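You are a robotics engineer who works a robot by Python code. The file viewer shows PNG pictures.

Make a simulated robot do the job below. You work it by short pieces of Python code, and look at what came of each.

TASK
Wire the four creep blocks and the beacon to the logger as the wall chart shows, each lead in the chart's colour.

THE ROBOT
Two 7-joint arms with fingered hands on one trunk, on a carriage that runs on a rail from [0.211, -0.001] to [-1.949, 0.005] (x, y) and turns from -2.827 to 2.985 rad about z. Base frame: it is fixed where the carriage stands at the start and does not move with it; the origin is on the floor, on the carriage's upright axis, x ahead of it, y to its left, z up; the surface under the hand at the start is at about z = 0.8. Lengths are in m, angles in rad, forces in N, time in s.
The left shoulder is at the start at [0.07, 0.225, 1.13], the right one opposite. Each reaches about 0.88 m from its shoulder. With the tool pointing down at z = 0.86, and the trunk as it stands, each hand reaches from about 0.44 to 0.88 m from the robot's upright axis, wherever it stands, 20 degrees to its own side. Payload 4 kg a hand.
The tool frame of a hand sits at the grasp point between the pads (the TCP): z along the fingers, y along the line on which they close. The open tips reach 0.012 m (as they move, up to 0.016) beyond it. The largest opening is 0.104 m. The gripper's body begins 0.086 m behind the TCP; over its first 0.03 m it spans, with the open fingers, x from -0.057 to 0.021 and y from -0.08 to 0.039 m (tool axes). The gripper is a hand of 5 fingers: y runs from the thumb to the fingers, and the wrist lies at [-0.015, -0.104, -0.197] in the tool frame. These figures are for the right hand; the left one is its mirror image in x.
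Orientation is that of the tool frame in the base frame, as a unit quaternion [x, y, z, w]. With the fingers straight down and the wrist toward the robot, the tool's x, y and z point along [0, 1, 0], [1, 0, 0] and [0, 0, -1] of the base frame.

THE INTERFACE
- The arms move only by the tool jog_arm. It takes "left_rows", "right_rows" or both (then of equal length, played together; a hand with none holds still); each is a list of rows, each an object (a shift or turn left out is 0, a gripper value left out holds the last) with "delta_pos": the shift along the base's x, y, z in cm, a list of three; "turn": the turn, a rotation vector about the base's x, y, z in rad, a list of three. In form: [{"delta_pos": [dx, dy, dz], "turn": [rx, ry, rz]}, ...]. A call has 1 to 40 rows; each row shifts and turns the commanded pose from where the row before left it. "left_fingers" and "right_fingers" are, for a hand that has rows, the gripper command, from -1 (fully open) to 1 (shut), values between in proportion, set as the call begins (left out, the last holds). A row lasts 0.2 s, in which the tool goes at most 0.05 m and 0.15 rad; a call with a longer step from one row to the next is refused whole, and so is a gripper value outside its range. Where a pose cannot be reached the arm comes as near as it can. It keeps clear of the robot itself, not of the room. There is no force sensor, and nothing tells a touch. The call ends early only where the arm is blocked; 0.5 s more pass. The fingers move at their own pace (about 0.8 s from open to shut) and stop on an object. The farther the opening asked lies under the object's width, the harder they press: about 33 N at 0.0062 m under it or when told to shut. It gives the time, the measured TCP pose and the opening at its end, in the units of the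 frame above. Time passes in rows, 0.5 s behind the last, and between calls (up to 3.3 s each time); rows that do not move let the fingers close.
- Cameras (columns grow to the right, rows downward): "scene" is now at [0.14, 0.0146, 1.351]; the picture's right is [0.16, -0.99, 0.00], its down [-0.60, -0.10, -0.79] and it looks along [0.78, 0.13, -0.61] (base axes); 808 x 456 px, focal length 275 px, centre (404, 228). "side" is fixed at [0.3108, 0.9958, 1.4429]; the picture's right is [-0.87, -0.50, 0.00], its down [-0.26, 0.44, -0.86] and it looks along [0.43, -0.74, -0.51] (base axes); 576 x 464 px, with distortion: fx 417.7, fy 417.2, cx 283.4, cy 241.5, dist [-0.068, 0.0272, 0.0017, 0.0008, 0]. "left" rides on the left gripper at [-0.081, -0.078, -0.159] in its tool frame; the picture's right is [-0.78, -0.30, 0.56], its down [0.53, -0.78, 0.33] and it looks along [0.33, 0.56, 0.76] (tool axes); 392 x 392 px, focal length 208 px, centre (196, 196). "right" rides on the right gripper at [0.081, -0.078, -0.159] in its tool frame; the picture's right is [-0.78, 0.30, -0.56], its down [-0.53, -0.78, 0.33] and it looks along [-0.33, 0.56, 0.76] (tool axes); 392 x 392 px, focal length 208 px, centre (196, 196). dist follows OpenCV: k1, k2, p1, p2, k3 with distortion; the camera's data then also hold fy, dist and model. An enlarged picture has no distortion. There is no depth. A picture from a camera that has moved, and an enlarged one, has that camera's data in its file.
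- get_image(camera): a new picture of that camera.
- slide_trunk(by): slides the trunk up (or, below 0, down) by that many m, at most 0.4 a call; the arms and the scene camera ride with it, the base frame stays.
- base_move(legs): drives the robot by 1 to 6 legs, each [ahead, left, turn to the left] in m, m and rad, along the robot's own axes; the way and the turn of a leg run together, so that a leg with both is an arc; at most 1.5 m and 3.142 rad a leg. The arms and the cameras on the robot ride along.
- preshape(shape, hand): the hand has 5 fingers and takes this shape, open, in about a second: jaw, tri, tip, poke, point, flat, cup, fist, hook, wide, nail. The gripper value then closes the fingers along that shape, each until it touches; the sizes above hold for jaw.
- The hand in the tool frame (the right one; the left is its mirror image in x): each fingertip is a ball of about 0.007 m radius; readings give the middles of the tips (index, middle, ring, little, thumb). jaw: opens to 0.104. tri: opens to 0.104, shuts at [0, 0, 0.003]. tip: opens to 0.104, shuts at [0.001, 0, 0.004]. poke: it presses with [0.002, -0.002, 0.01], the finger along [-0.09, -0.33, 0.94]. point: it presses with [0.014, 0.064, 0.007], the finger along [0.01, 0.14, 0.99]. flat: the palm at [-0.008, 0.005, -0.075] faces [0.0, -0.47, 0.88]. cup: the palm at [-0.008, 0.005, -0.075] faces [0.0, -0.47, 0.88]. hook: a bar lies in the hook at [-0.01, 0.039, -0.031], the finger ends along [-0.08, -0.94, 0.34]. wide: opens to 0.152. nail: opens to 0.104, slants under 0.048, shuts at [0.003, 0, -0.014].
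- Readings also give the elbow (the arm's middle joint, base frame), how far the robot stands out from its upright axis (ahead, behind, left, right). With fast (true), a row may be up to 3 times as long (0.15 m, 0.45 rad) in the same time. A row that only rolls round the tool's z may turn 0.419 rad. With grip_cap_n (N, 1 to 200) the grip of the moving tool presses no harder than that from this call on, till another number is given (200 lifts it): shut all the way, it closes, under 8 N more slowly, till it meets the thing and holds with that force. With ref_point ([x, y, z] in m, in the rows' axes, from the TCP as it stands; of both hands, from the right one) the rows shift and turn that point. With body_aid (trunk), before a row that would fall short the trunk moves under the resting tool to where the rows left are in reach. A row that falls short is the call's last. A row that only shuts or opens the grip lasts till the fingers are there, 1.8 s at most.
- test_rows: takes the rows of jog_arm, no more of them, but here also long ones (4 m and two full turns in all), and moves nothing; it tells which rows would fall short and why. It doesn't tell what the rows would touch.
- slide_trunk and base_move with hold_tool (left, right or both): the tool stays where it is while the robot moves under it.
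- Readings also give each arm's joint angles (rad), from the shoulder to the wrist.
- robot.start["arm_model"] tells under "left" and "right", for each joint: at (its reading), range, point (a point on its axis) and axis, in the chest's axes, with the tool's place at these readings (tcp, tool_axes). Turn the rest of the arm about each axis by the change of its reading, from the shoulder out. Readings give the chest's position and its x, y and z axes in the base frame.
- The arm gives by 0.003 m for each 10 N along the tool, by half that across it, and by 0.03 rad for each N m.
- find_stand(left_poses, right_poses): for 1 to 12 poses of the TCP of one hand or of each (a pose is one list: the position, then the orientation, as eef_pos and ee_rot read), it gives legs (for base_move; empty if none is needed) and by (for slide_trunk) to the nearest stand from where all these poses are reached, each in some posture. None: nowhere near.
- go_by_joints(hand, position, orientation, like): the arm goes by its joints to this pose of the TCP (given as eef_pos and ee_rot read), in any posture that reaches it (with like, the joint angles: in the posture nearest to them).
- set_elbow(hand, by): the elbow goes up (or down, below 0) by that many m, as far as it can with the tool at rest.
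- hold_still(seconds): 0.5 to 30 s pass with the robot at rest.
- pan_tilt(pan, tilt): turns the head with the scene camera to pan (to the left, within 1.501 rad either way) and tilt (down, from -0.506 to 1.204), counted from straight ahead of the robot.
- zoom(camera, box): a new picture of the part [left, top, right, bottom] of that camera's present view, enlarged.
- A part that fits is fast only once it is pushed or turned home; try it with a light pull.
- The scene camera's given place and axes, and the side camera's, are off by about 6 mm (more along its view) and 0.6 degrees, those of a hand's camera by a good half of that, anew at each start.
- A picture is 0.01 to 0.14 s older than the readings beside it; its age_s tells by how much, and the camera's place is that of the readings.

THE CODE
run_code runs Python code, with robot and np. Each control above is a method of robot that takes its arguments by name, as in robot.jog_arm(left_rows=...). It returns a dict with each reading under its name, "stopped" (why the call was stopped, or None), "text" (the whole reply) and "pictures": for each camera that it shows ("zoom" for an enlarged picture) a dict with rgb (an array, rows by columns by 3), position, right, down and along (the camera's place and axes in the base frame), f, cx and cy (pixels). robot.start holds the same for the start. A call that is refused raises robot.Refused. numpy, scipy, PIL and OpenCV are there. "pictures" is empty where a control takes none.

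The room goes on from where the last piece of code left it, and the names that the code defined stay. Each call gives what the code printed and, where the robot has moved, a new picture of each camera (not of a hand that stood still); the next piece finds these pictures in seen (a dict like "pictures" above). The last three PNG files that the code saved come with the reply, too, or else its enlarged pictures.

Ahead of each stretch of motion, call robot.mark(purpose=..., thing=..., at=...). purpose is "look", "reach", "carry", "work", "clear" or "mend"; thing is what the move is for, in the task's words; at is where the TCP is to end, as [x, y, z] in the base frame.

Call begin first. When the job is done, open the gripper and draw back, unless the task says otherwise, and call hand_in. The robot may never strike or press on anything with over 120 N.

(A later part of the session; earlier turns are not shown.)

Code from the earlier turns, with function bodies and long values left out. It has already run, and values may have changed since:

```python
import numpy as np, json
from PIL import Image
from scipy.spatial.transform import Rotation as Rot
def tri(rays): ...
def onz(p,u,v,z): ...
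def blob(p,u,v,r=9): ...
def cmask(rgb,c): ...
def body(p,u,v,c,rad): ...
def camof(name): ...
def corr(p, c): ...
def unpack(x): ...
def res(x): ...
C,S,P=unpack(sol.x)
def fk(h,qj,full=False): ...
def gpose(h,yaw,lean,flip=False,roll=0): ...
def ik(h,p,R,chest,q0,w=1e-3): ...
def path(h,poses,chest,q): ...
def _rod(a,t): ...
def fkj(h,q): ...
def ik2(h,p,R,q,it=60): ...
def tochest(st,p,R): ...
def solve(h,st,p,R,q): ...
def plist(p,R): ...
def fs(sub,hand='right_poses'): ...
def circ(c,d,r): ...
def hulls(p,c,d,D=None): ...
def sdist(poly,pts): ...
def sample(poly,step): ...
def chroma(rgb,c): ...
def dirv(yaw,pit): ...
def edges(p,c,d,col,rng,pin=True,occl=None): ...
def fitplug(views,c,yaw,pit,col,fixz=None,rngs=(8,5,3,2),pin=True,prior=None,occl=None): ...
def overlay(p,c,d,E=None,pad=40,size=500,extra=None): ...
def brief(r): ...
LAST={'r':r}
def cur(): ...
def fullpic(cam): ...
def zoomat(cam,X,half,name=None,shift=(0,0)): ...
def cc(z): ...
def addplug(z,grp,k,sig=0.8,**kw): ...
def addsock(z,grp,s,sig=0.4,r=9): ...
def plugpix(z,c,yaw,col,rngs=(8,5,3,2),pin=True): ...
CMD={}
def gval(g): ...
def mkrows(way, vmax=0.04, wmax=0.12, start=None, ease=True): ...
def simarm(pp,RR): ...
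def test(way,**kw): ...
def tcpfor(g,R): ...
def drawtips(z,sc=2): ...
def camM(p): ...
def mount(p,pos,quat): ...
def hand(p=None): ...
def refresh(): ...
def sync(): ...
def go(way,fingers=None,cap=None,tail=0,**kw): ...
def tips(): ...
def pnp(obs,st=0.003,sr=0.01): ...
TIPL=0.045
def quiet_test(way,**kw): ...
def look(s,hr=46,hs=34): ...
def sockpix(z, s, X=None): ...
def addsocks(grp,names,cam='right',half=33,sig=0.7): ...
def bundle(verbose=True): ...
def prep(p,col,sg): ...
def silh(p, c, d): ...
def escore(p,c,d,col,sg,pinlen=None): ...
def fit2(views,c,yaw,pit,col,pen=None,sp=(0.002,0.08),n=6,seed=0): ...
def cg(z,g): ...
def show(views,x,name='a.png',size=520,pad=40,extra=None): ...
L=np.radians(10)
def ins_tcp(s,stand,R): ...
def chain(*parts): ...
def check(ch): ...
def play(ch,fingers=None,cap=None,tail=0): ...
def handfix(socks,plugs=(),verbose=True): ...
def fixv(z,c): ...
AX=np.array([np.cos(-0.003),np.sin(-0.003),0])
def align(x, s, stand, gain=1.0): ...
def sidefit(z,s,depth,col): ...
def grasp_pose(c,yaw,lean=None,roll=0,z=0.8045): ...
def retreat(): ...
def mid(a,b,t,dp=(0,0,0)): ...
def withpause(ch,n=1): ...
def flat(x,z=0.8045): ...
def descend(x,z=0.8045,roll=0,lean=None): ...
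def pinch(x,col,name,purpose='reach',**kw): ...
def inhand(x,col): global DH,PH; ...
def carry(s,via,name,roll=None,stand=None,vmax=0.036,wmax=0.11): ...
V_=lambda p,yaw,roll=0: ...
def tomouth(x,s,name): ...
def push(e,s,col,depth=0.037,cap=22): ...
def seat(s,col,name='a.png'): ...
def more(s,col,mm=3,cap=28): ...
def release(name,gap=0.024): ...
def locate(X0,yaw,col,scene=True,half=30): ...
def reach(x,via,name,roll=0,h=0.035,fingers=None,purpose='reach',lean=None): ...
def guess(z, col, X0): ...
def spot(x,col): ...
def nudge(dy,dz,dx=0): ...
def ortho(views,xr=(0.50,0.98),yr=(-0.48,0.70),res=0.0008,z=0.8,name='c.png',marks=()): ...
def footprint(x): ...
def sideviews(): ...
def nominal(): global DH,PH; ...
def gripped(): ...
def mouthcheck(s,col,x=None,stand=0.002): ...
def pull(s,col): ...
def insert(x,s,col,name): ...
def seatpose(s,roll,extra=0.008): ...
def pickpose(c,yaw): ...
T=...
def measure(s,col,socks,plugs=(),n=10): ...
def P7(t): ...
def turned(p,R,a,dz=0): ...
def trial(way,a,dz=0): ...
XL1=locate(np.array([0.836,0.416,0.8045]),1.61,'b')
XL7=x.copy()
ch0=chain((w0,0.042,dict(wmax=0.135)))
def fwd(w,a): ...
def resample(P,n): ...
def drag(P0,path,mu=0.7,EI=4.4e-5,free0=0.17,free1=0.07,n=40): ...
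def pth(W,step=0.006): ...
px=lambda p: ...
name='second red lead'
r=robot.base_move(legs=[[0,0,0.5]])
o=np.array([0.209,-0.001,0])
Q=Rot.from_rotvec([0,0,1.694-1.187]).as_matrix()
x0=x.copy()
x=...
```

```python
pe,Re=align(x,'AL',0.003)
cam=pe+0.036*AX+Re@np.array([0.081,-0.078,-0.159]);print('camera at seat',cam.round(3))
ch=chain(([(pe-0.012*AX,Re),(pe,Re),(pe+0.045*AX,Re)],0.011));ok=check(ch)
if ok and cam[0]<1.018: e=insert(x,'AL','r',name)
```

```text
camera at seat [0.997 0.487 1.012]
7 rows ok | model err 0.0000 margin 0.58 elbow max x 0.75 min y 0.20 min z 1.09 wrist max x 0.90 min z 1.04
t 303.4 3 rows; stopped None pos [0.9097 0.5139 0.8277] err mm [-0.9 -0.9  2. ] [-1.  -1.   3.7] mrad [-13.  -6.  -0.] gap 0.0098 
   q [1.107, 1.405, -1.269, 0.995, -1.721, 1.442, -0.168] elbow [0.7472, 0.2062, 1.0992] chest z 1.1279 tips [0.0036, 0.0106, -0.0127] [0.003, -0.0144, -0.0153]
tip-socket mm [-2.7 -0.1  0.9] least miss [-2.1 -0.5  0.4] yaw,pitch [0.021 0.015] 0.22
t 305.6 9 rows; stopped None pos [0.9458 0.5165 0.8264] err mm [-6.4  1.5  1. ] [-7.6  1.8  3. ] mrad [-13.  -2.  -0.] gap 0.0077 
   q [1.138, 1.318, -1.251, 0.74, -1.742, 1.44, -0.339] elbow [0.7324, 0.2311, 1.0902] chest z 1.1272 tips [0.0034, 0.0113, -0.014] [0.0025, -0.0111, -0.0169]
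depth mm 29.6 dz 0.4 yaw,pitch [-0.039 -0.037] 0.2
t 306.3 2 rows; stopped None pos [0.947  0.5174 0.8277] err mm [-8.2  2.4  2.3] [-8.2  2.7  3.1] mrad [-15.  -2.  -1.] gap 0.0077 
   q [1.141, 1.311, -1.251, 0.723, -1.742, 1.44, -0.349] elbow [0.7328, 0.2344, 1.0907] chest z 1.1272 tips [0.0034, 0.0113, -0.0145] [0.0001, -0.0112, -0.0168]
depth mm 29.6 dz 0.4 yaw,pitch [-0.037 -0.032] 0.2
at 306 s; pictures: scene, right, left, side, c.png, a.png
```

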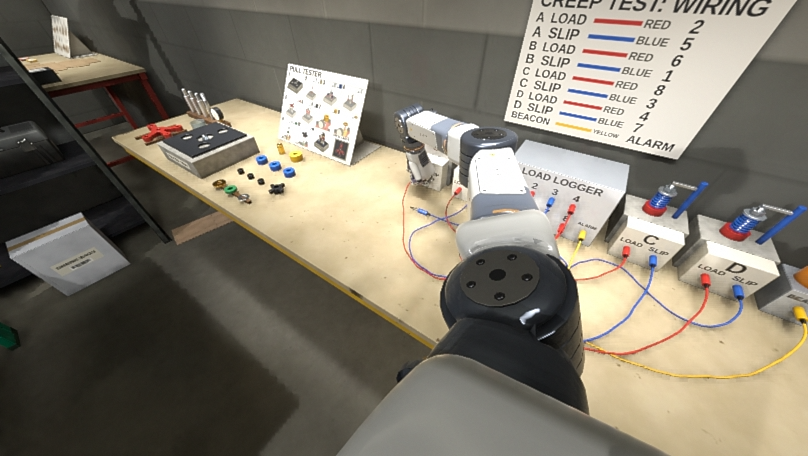

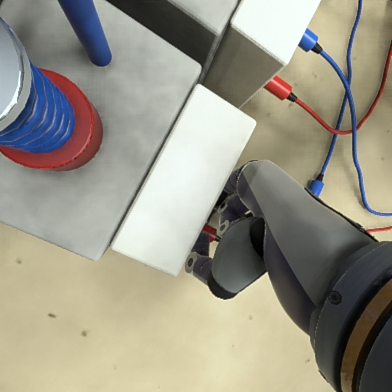

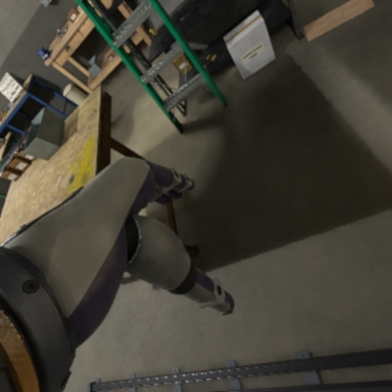

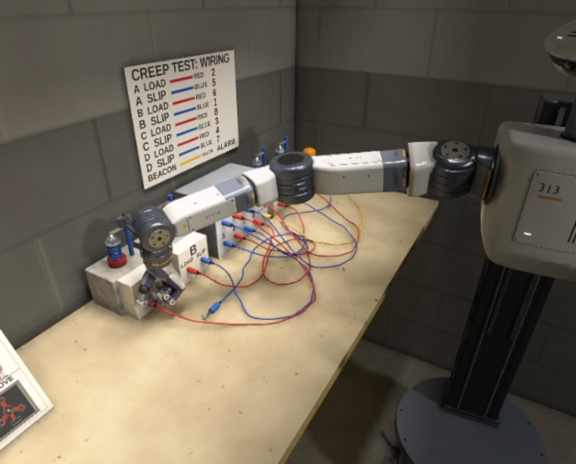

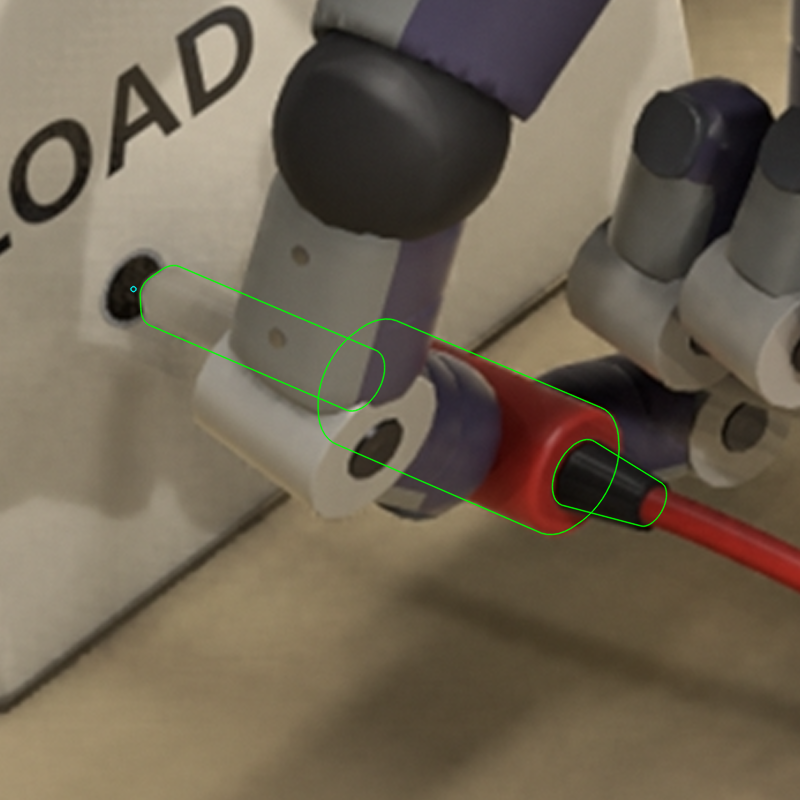

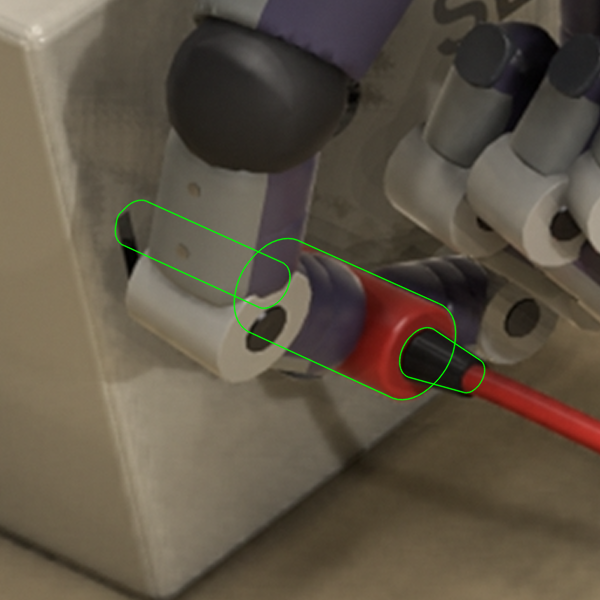

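```python
refresh();print(S['AL'],S['AS'],S['BL'],S['BS'])
cfix=handfix([],['pBL','pBS'])
c0=S['AL']+(0.030-TIPL)*AX
z1=zoomat('right',c0,33);z2=zoomat('side',c0,24)
V=[fixv(z1,cfix),cc(z2)]
xx,m=fit2(V,c0,0,0,'r',n=8,sp=(0.001,0.02));print(((xx[:3]+TIPL*dirv(*xx[3:])-S['AL'])*1e3).round(1),xx[3:],m)
show(V,xx,size=750,pad=60)
xx2,m=fit2([cc(z2)],c0,0,0,'r',n=6,sp=(0.001,0.002),pen=lambda x:((x[1]-c0[1])**2+(x[2]-c0[2])**2)/0.0002**2*0.02+(x[3]**2+x[4]**2)/0.003**2*0.01);print('straight',((xx2[:3]+TIPL*AX-S['AL'])*1e3).round(1),m)
```

```text
[0.96285451 0.50889735 0.83772037] [0.96271765 0.45483493 0.83774288] [0.96239215 0.35859564 0.83772492] [0.96222459 0.30451059 0.83772518]
pBL [15.5  2.9]; pBS [16.9  2.2]; 
 fix [ 0.3 -2.2 -1.6 -1.6 -0.5  0.4] res [-0.3 -0.1 -0.5 -0.1]
[30.5 -1.8 -8.2] [-0.04245382 -0.14088946] 0.17
straight [30.7  0.1 -0.1] 0.19
at 306 s; pictures: a.png
```

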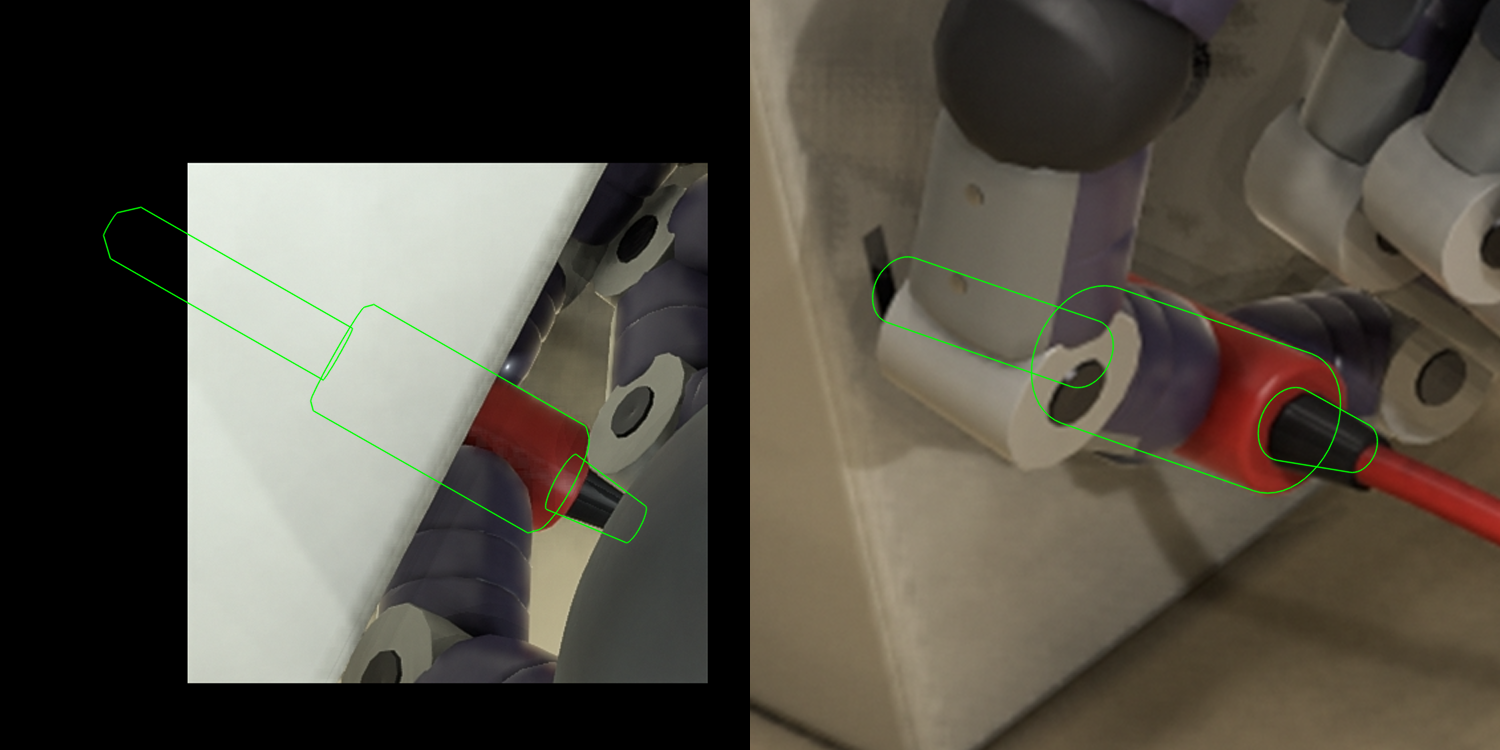

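```python
def straight(s,col):
    c0=S[s]+(0.030-TIPL)*AX;z2=zoomat('side',c0,24)
    xx,m=fit2([cc(z2)],c0,0,0,col,n=6,sp=(0.001,0.002),pen=lambda x:((x[1]-c0[1])**2+(x[2]-c0[2])**2)/0.0002**2*0.02+(x[3]**2+x[4]**2)/0.003**2*0.01)
    return (xx[0]+TIPL-S[s][0])*1e3,m,z2,xx
d=pull('AL','r');print(straight('AL','r')[:2])
```

```text
t 307.2 2 rows; stopped None pos [0.9447 0.5152 0.8273] err mm [0.5 0.1 1.9] [0.1 1.7 3. ] mrad [-10.  -7.  -1.] gap 0.0081 
   q [1.129, 1.335, -1.251, 0.778, -1.74, 1.436, -0.316] elbow [0.7349, 0.2279, 1.0934] chest z 1.1282 tips [0.0025, 0.0114, -0.0126] [0.0016, -0.013, -0.0155]
depth mm 29.3 dz 0.3 yaw,pitch [-0.032 -0.033] 0.23
(np.float64(30.288642101510277), np.float64(0.21))
at 307 s; pictures: scene, side, b.png
```

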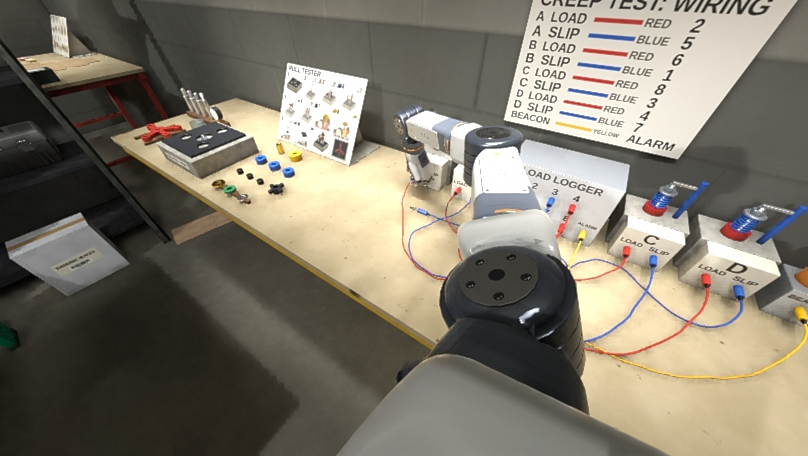

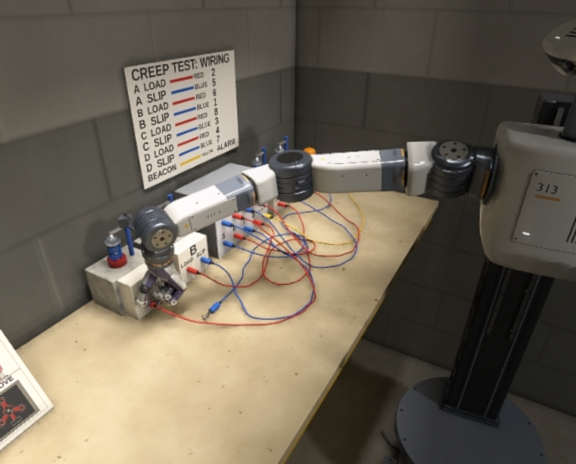

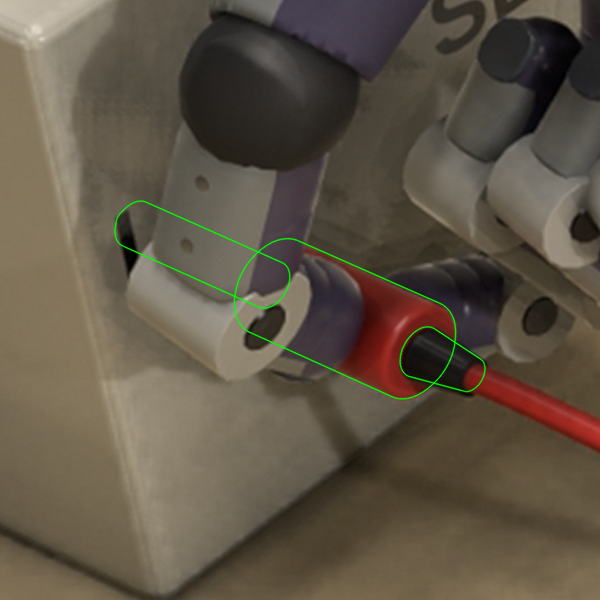

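```python
release(name)
refresh();d,m,z2,xx=straight('AL','r');print('straight',d,m);sidefit(z2,'AL',0.030,'r');show([cc(z2)],xx,'b.png',size=700,pad=80)
x=locate(XL1[:3],XL1[3],'b',scene=False)
ortho(sideviews(),marks=footprint(x),name='a.png',z=0.802)
x[3]=1.609
pg,Rg=grasp_pose(x[:3],x[3]);print(pg,CMD['p'])
vias=[V_([0.875,0.468,0.862],22,24)]
ok=check(chain((vias+[(pg+[0,0,0.035],Rg)],0.042,dict(wmax=0.135)),([(pg,Rg)],0.012)))
```

```text
t 309.0 3 rows; stopped None pos [0.9304 0.5011 0.8499] err mm [1.5 1.  1.4] [1.4 1.5 1.8] mrad [-13.  -8.   1.] gap 0.0242 
   q [1.127, 1.436, -1.241, 0.97, -1.733, 1.48, -0.227] elbow [0.747, 0.1972, 1.1072] chest z 1.1281 tips [0.0026, 0.0186, -0.0136] [0.0031, -0.0198, -0.015]
straight 30.31768607398344 0.44
depth mm 30.2 dz -0.1 yaw,pitch [-0.023  0.005] 0.48
located [0.8358 0.4161 0.8045 1.6082 0.0017] 0.55
[0.83657242 0.4142104  0.78969934] [0.92894013 0.50006447 0.84849557]
16 rows ok | model err 0.0000 margin 0.46 elbow max x 0.76 min y 0.09 min z 1.11 wrist max x 0.88 min z 0.98
at 309 s; pictures: scene, right, side, b.png, c.png, a.png
```

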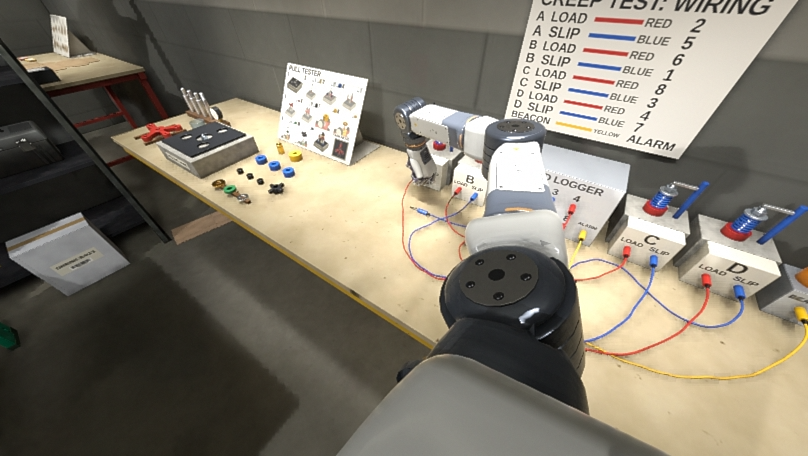

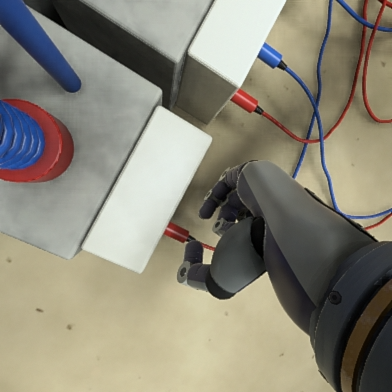

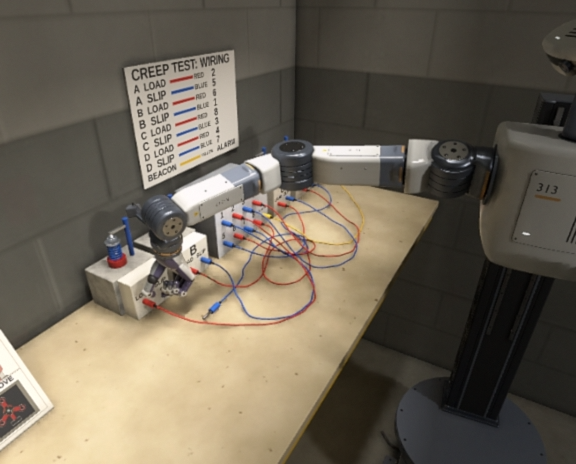

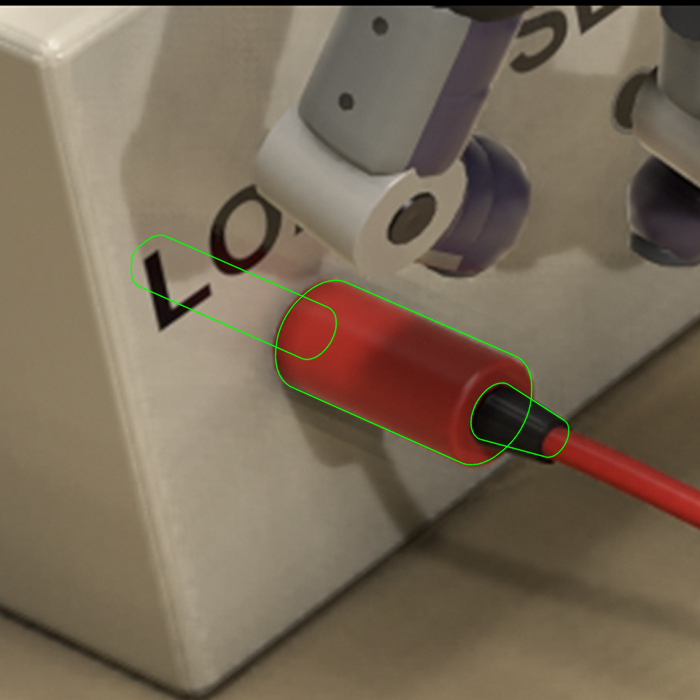

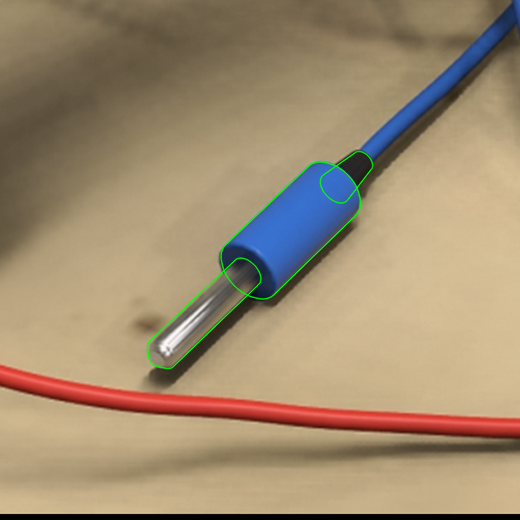

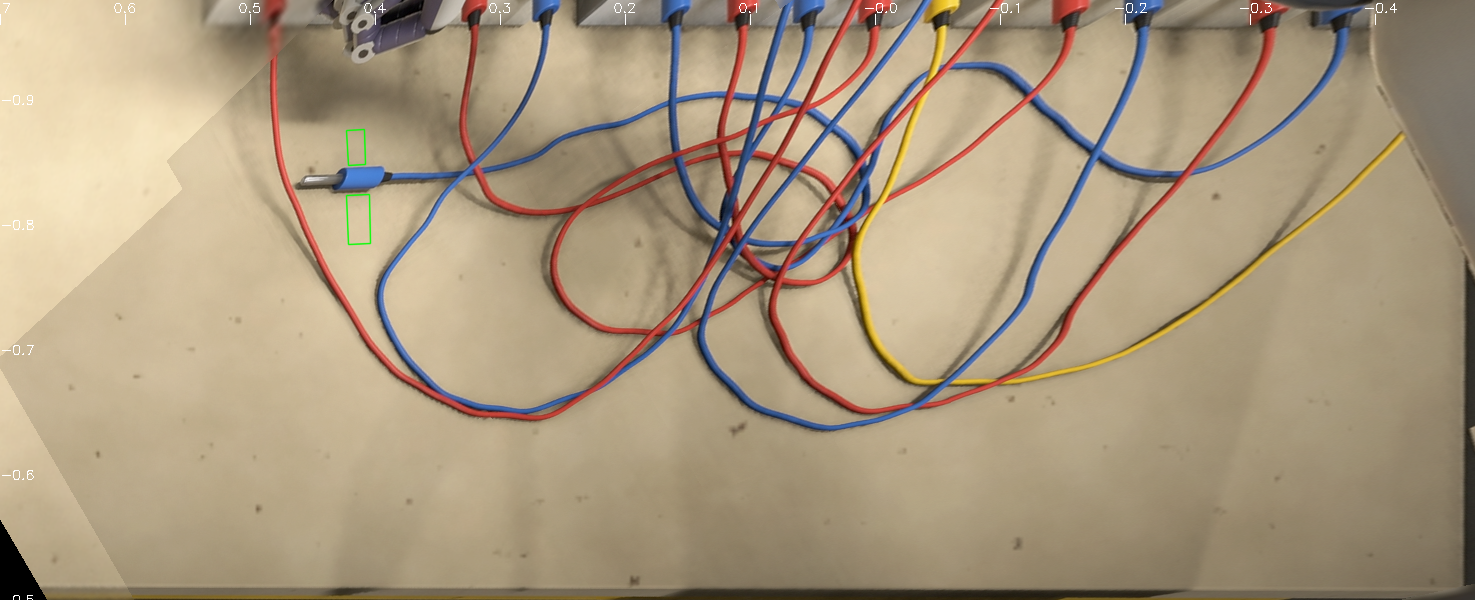

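```python
name='second blue lead';x0=x.copy()
reach(x,vias,name,fingers=gval(0.022))
x=spot(x,'b');print(x0.round(4))
```

```text
13 rows ok | model err 0.0000 margin 0.46 elbow max x 0.76 min y 0.09 min z 1.11 wrist max x 0.88 min z 1.02
t 312.0 13 rows; stopped None pos [0.8345 0.4157 0.8259] err mm [-2.1  1.5  1.2] [-0.9  2.4  1. ] mrad [  1. -11.  -0.] gap 0.0223 
   q [0.984, 1.833, -1.468, 1.878, -2.323, 1.145, -1.03] elbow [0.7629, 0.0807, 1.1658] chest z 1.1279 tips [0.0026, 0.0186, -0.0136] [0.003, -0.019, -0.0154]
spot [8.3530e-01 4.1480e-01 8.0450e-01 1.6292e+00 2.0000e-04] 0.41
[0.8358 0.4161 0.8045 1.609  0.0017]
at 312 s; pictures: scene, right, side, a.png
```

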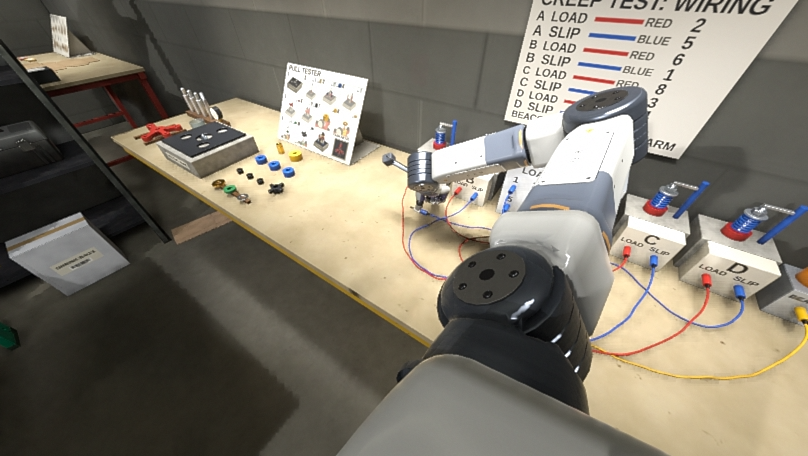

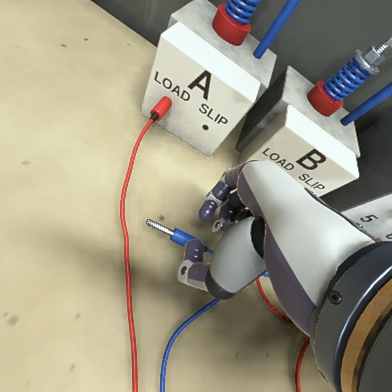

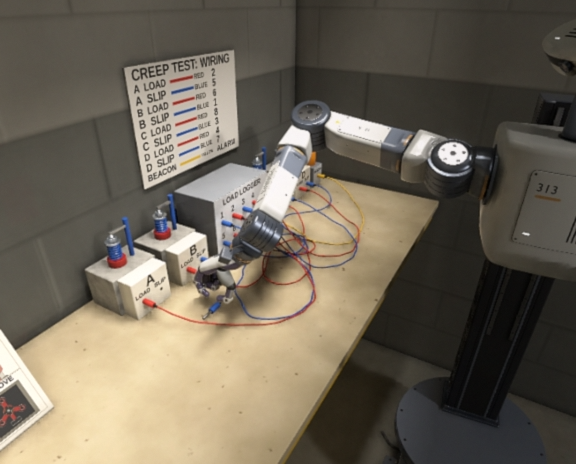

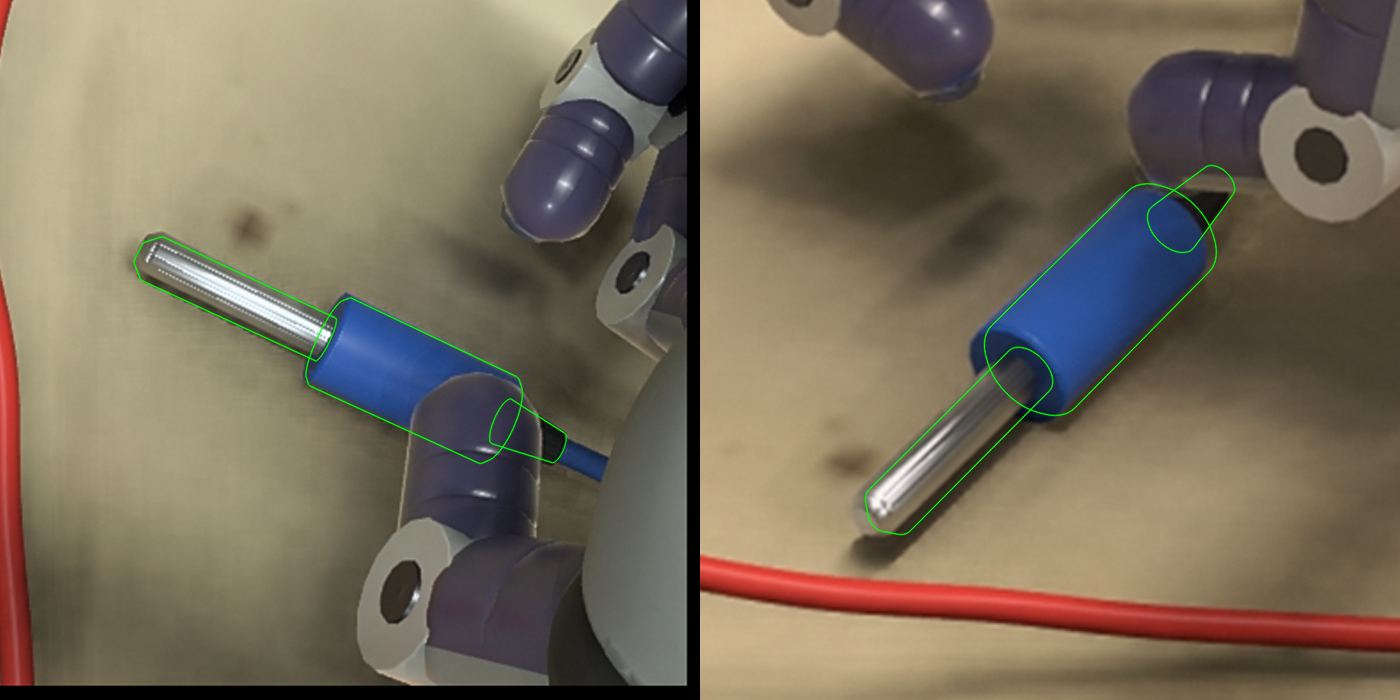

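```python
x[3]=1.612
y=pinch(x,'b',name)
if gripped():
    nominal()
    carry('AS',[V_([0.852,0.443,0.838],45,15)],name,roll=np.radians(25))
    x=measure('AS','b',['AS'],['pAL','pBL','pBS'])
```

```text
t 313.1 3 rows; stopped None pos [0.838  0.412  0.7918] err mm [-0.7  1.   2.1] [-2.1  2.2  3.2] mrad [  4. -11.   4.] gap 0.0224 
   q [0.941, 1.791, -1.529, 1.84, -2.382, 1.068, -0.955] elbow [0.7632, 0.092, 1.1608] chest z 1.128 tips [0.0026, 0.0186, -0.0136] [0.0035, -0.0186, -0.0155]
t 313.9 1 rows; stopped None pos [0.838  0.4121 0.7918] err mm [-0.7  1.1  2.1] [-2.1  2.3  3.3] mrad [  4. -11.   4.] gap 0.0123 
   q [0.941, 1.791, -1.527, 1.838, -2.382, 1.068, -0.955] elbow [0.7632, 0.092, 1.1608] chest z 1.1279 tips [0.0026, 0.0119, -0.0136] [0.0034, -0.0147, -0.0156]
plug [ 8.3880e-01  4.1500e-01  8.0500e-01  1.6785e+00 -1.0000e-04] 0.43 in hand [ 0.0052  0.001  -0.0124] [ 0.982 -0.063  0.176] tips z [0.8058 0.8076]
grip ok
19 rows ok | model err 0.0000 margin 0.46 elbow max x 0.76 min y 0.09 min z 1.11 wrist max x 0.83 min z 0.98
t 318.2 19 rows; stopped None pos [0.8837 0.4622 0.8266] err mm [ 0.7  1.8 -0. ] [-1.5  1.9  1.8] mrad [-13.  -6.  -1.] gap 0.0099 
   q [1.037, 1.51, -1.255, 1.211, -1.709, 1.557, -0.082] elbow [0.7543, 0.1763, 1.1106] chest z 1.1279 tips [0.0038, 0.0111, -0.0139] [0.0025, -0.0147, -0.0152]
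AS [10.5  2. ] 0.97; pAL [-5.1 -6.4]; pBL [9.3 6. ]; pBS [8. 7.]; 
 fix [ 1.9 -1.2 -5.3 -0.5 -0.1 -0.8] res [-2.8 -1.2  5.6  2.4 -0.7 -0.4  0.2  0.2]
plug [ 0.8883  0.4578  0.8385  0.1456 -0.0545] 0.21 in hand [ 0.006  -0.0006 -0.0112] [ 0.953 -0.104  0.284] tip-socket mm [-30.    9.5  -1.7]
at 320 s; pictures: scene, right, side, b.png, a.png
```

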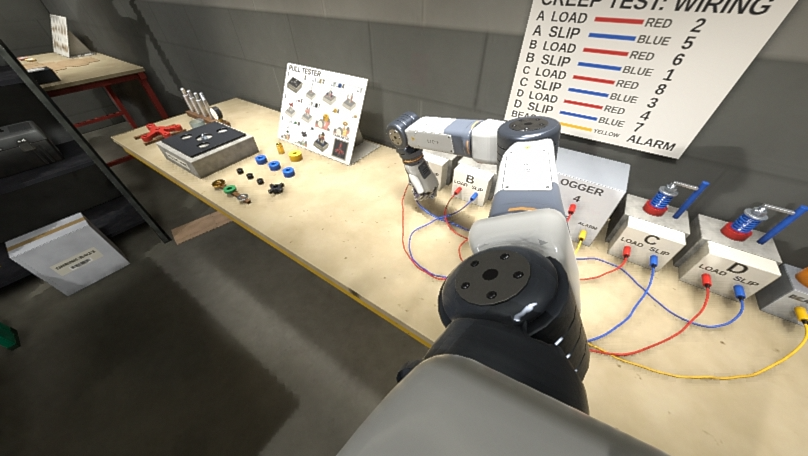

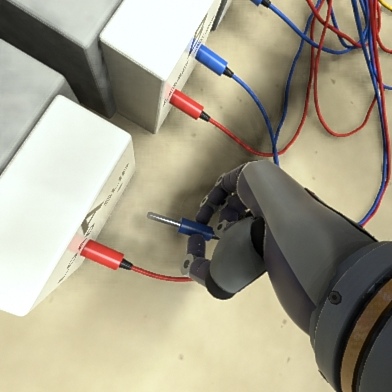

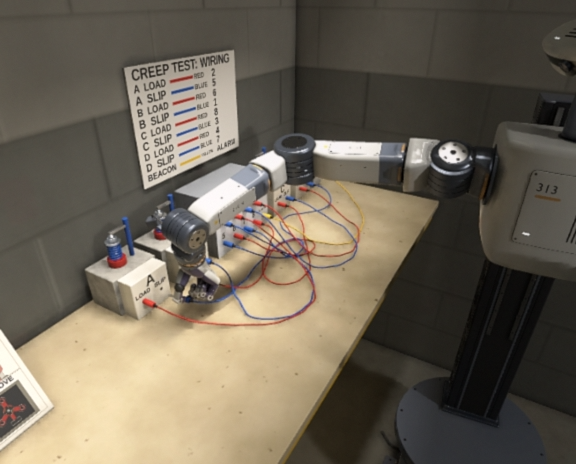

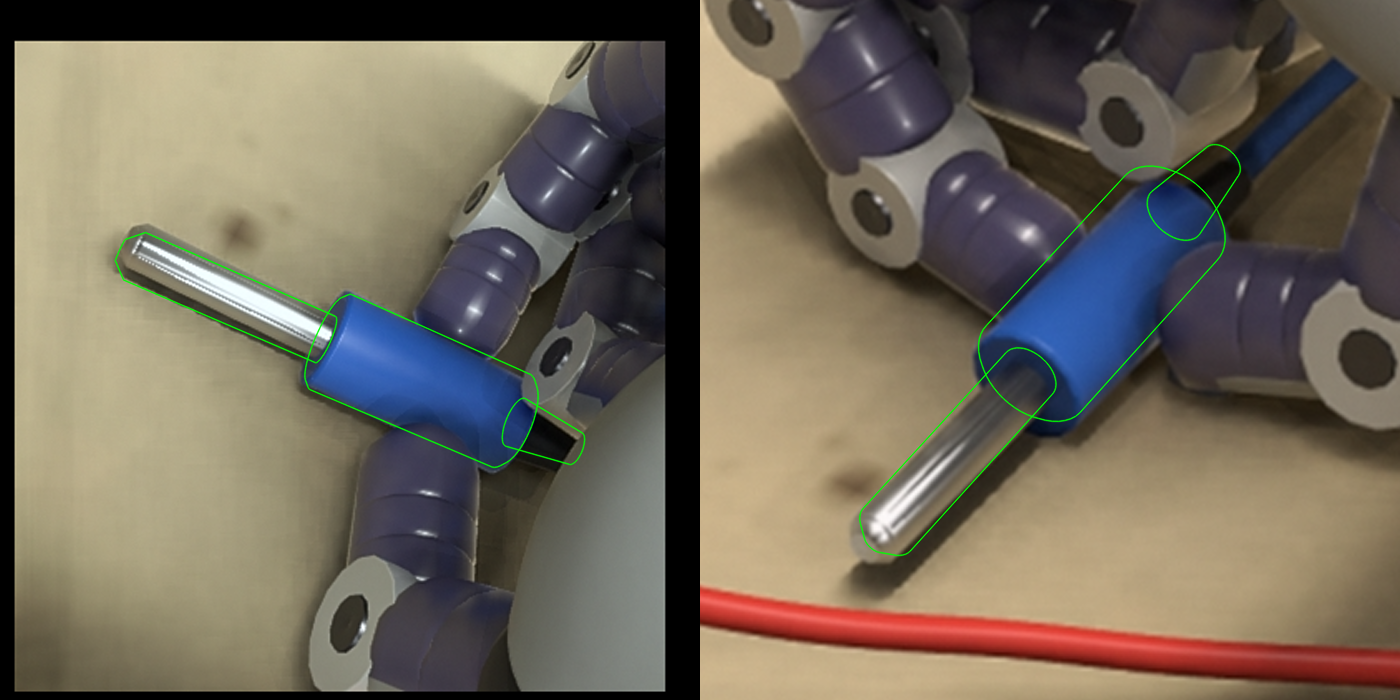

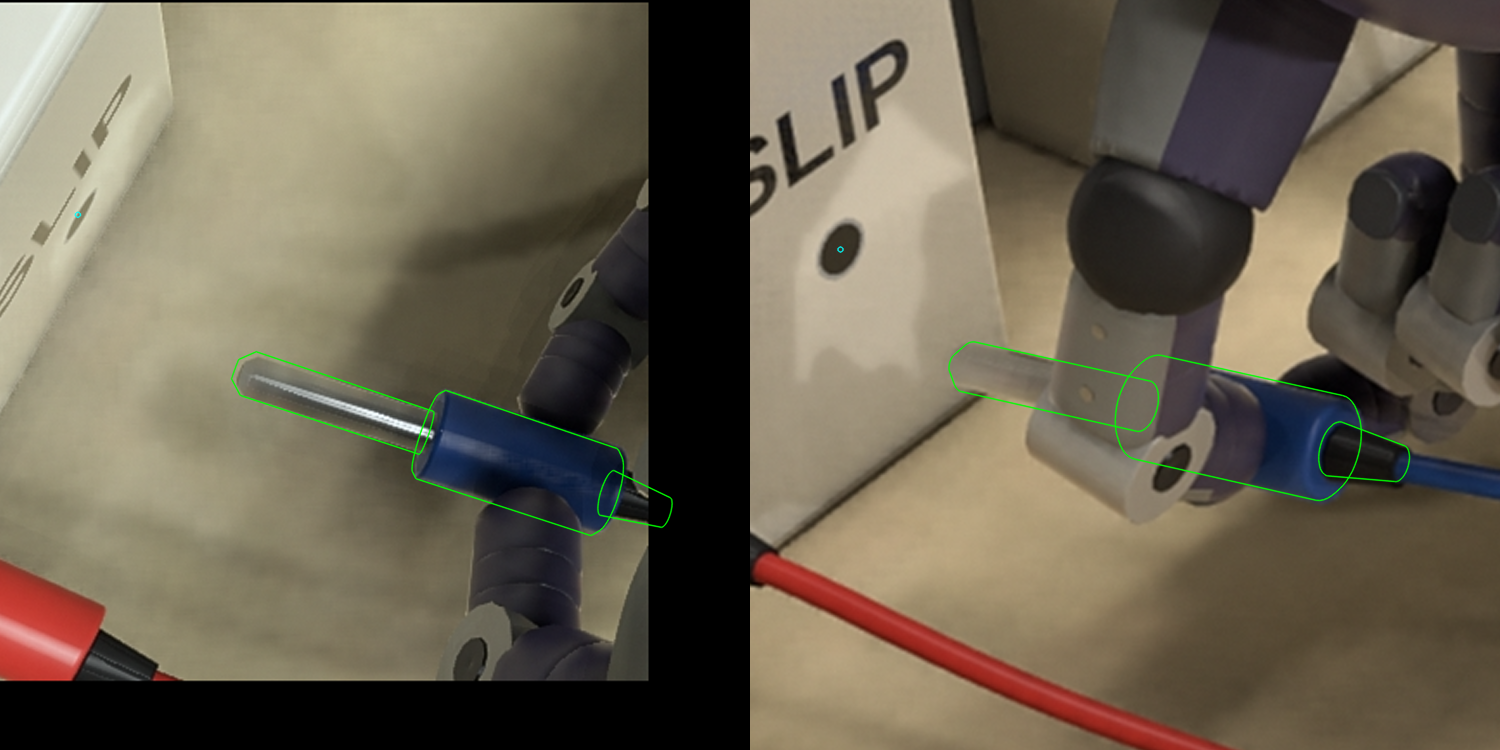

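```python
x=measure('AS','b',['AS'],['pBL','pBS'])
pe,Re=align(x,'AS',0.003)
cam=pe+0.036*AX+Re@np.array([0.081,-0.078,-0.159]);print('camera at seat',cam.round(3))
ok=check(chain(([(pe-0.014*AX,Re),(pe,Re),(pe+0.045*AX,Re)],0.011)))
if ok and cam[0]<1.018:
    robot.mark(purpose='carry',thing=name,at=pe.round(3).tolist())
    play(chain(([(pe-0.014*AX,Re)],0.008,dict(wmax=0.06,ease=False))))
    ph,Rh=LAST['hand'];DH=Rh.T@dirv(*x[3:])
    x=measure('AS','b',[],['pBL','pBS'])
```

```text
AS [10.5  2. ] 0.97; pBL [9.3 6. ]; pBS [8.  6.9]; 
 fix [ 1.1 -1.1 -1.2 -1.  -0.2 -0.8] res [ 0.   0.3 -0.4 -0.5 -0.1 -0.3]
plug [ 0.8884  0.4581  0.8381  0.1403 -0.0445] 0.22 in hand [ 0.0057 -0.0004 -0.0109] [ 0.955 -0.107  0.275] tip-socket mm [-29.8   9.5  -1.7]
camera at seat [0.989 0.45  1.016]
7 rows ok | model err 0.0000 margin 0.46 elbow max x 0.75 min y 0.17 min z 1.10 wrist max x 0.90 min z 1.04
t 321.0 3 rows; stopped None pos [0.8986 0.4598 0.8266] err mm [2.5 1.8 0.5] [1.2 1.7 2.3] mrad [-12.  -6.  -1.] gap 0.0099 
   q [1.04, 1.482, -1.248, 1.152, -1.733, 1.576, 0.04] elbow [0.7512, 0.1804, 1.1073] chest z 1.1279 tips [0.0038, 0.0111, -0.0139] [0.0025, -0.0147, -0.0152]
pBL [ 3.7 -3.4]; pBS [ 3.3 -1.9]; 
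 fix [-0.3 -0.5 -0.3 -0.4  0.3 -0. ] res [-0.2  0.4 -0.  -0.3]
plug [ 0.9005  0.4552  0.8376  0.0862 -0.0648] 0.17 in hand [ 0.0049 -0.0001 -0.0113] [ 0.918 -0.158  0.364] tip-socket mm [-17.4   4.2  -3.1]
at 322 s; pictures: scene, right, side, a.png
```

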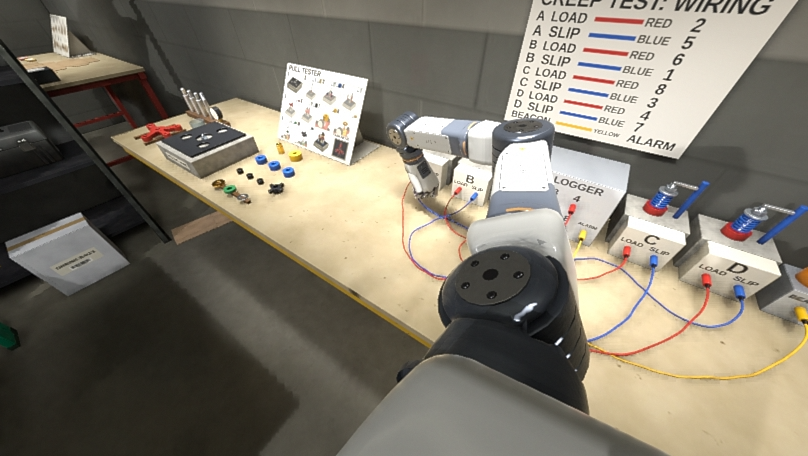

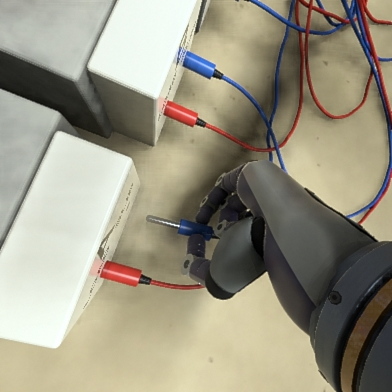

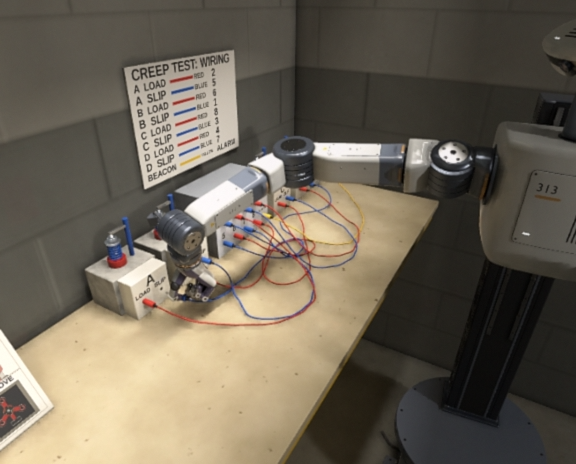

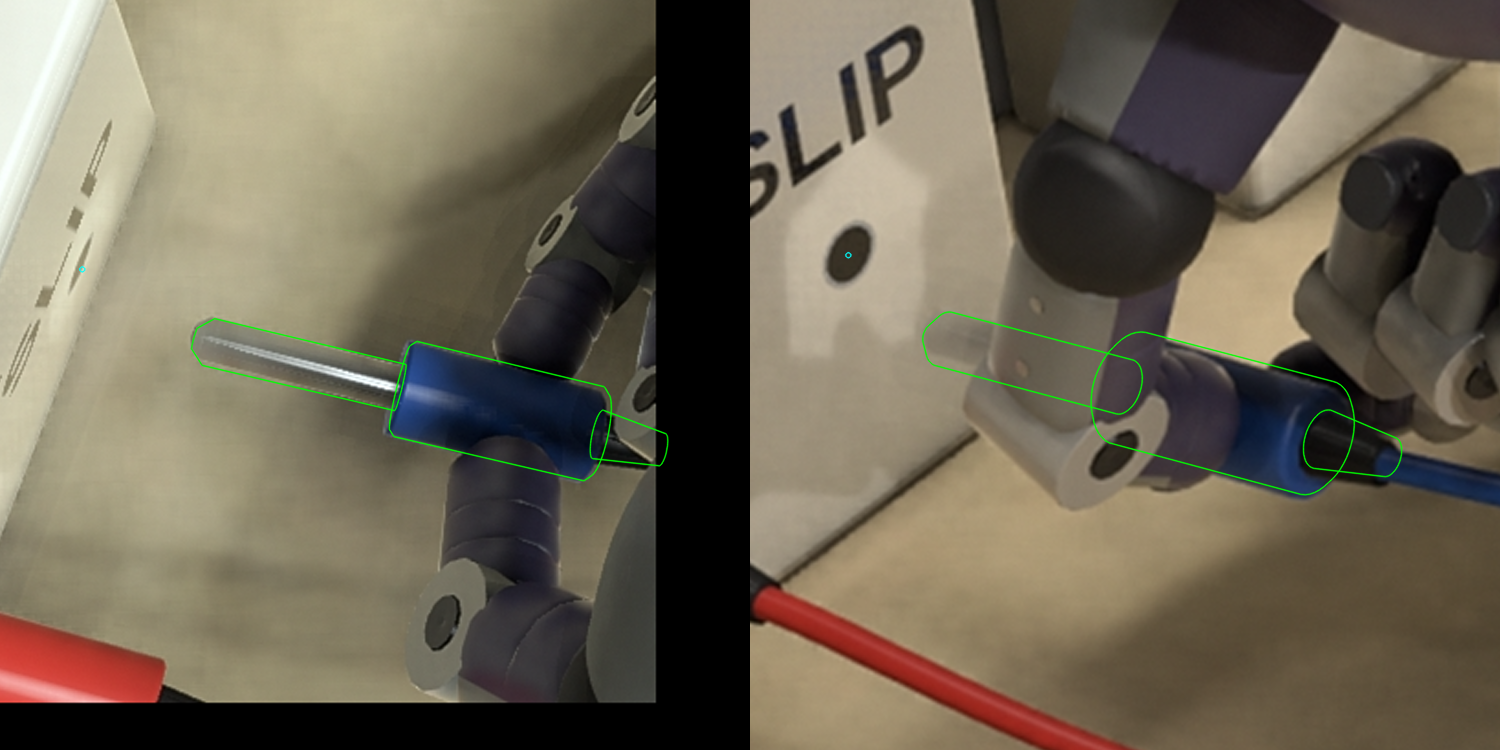

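```python
refresh()
ortho(sideviews(),name='a.png',z=0.802,xr=(0.6,0.98),yr=(-0.15,0.6),res=0.0005)
Image.fromarray(zoomat('side',np.array([0.86,0.38,0.82]),55)['rgb']).resize((1152,928)).save('b.png')
Image.fromarray(zoomat('scene',np.array([0.86,0.38,0.82]),68)['rgb']).resize((1212,684)).save('c.png')
print(np.degrees(Rot.from_matrix(CMD['R']@gpose('right',0,L,roll=np.radians(25)).T).as_rotvec()))
```

```text
[-7.64590777e-03 -2.54862828e+00 -8.17591914e+00]
at 322 s; pictures: a.png, b.png, c.png
```

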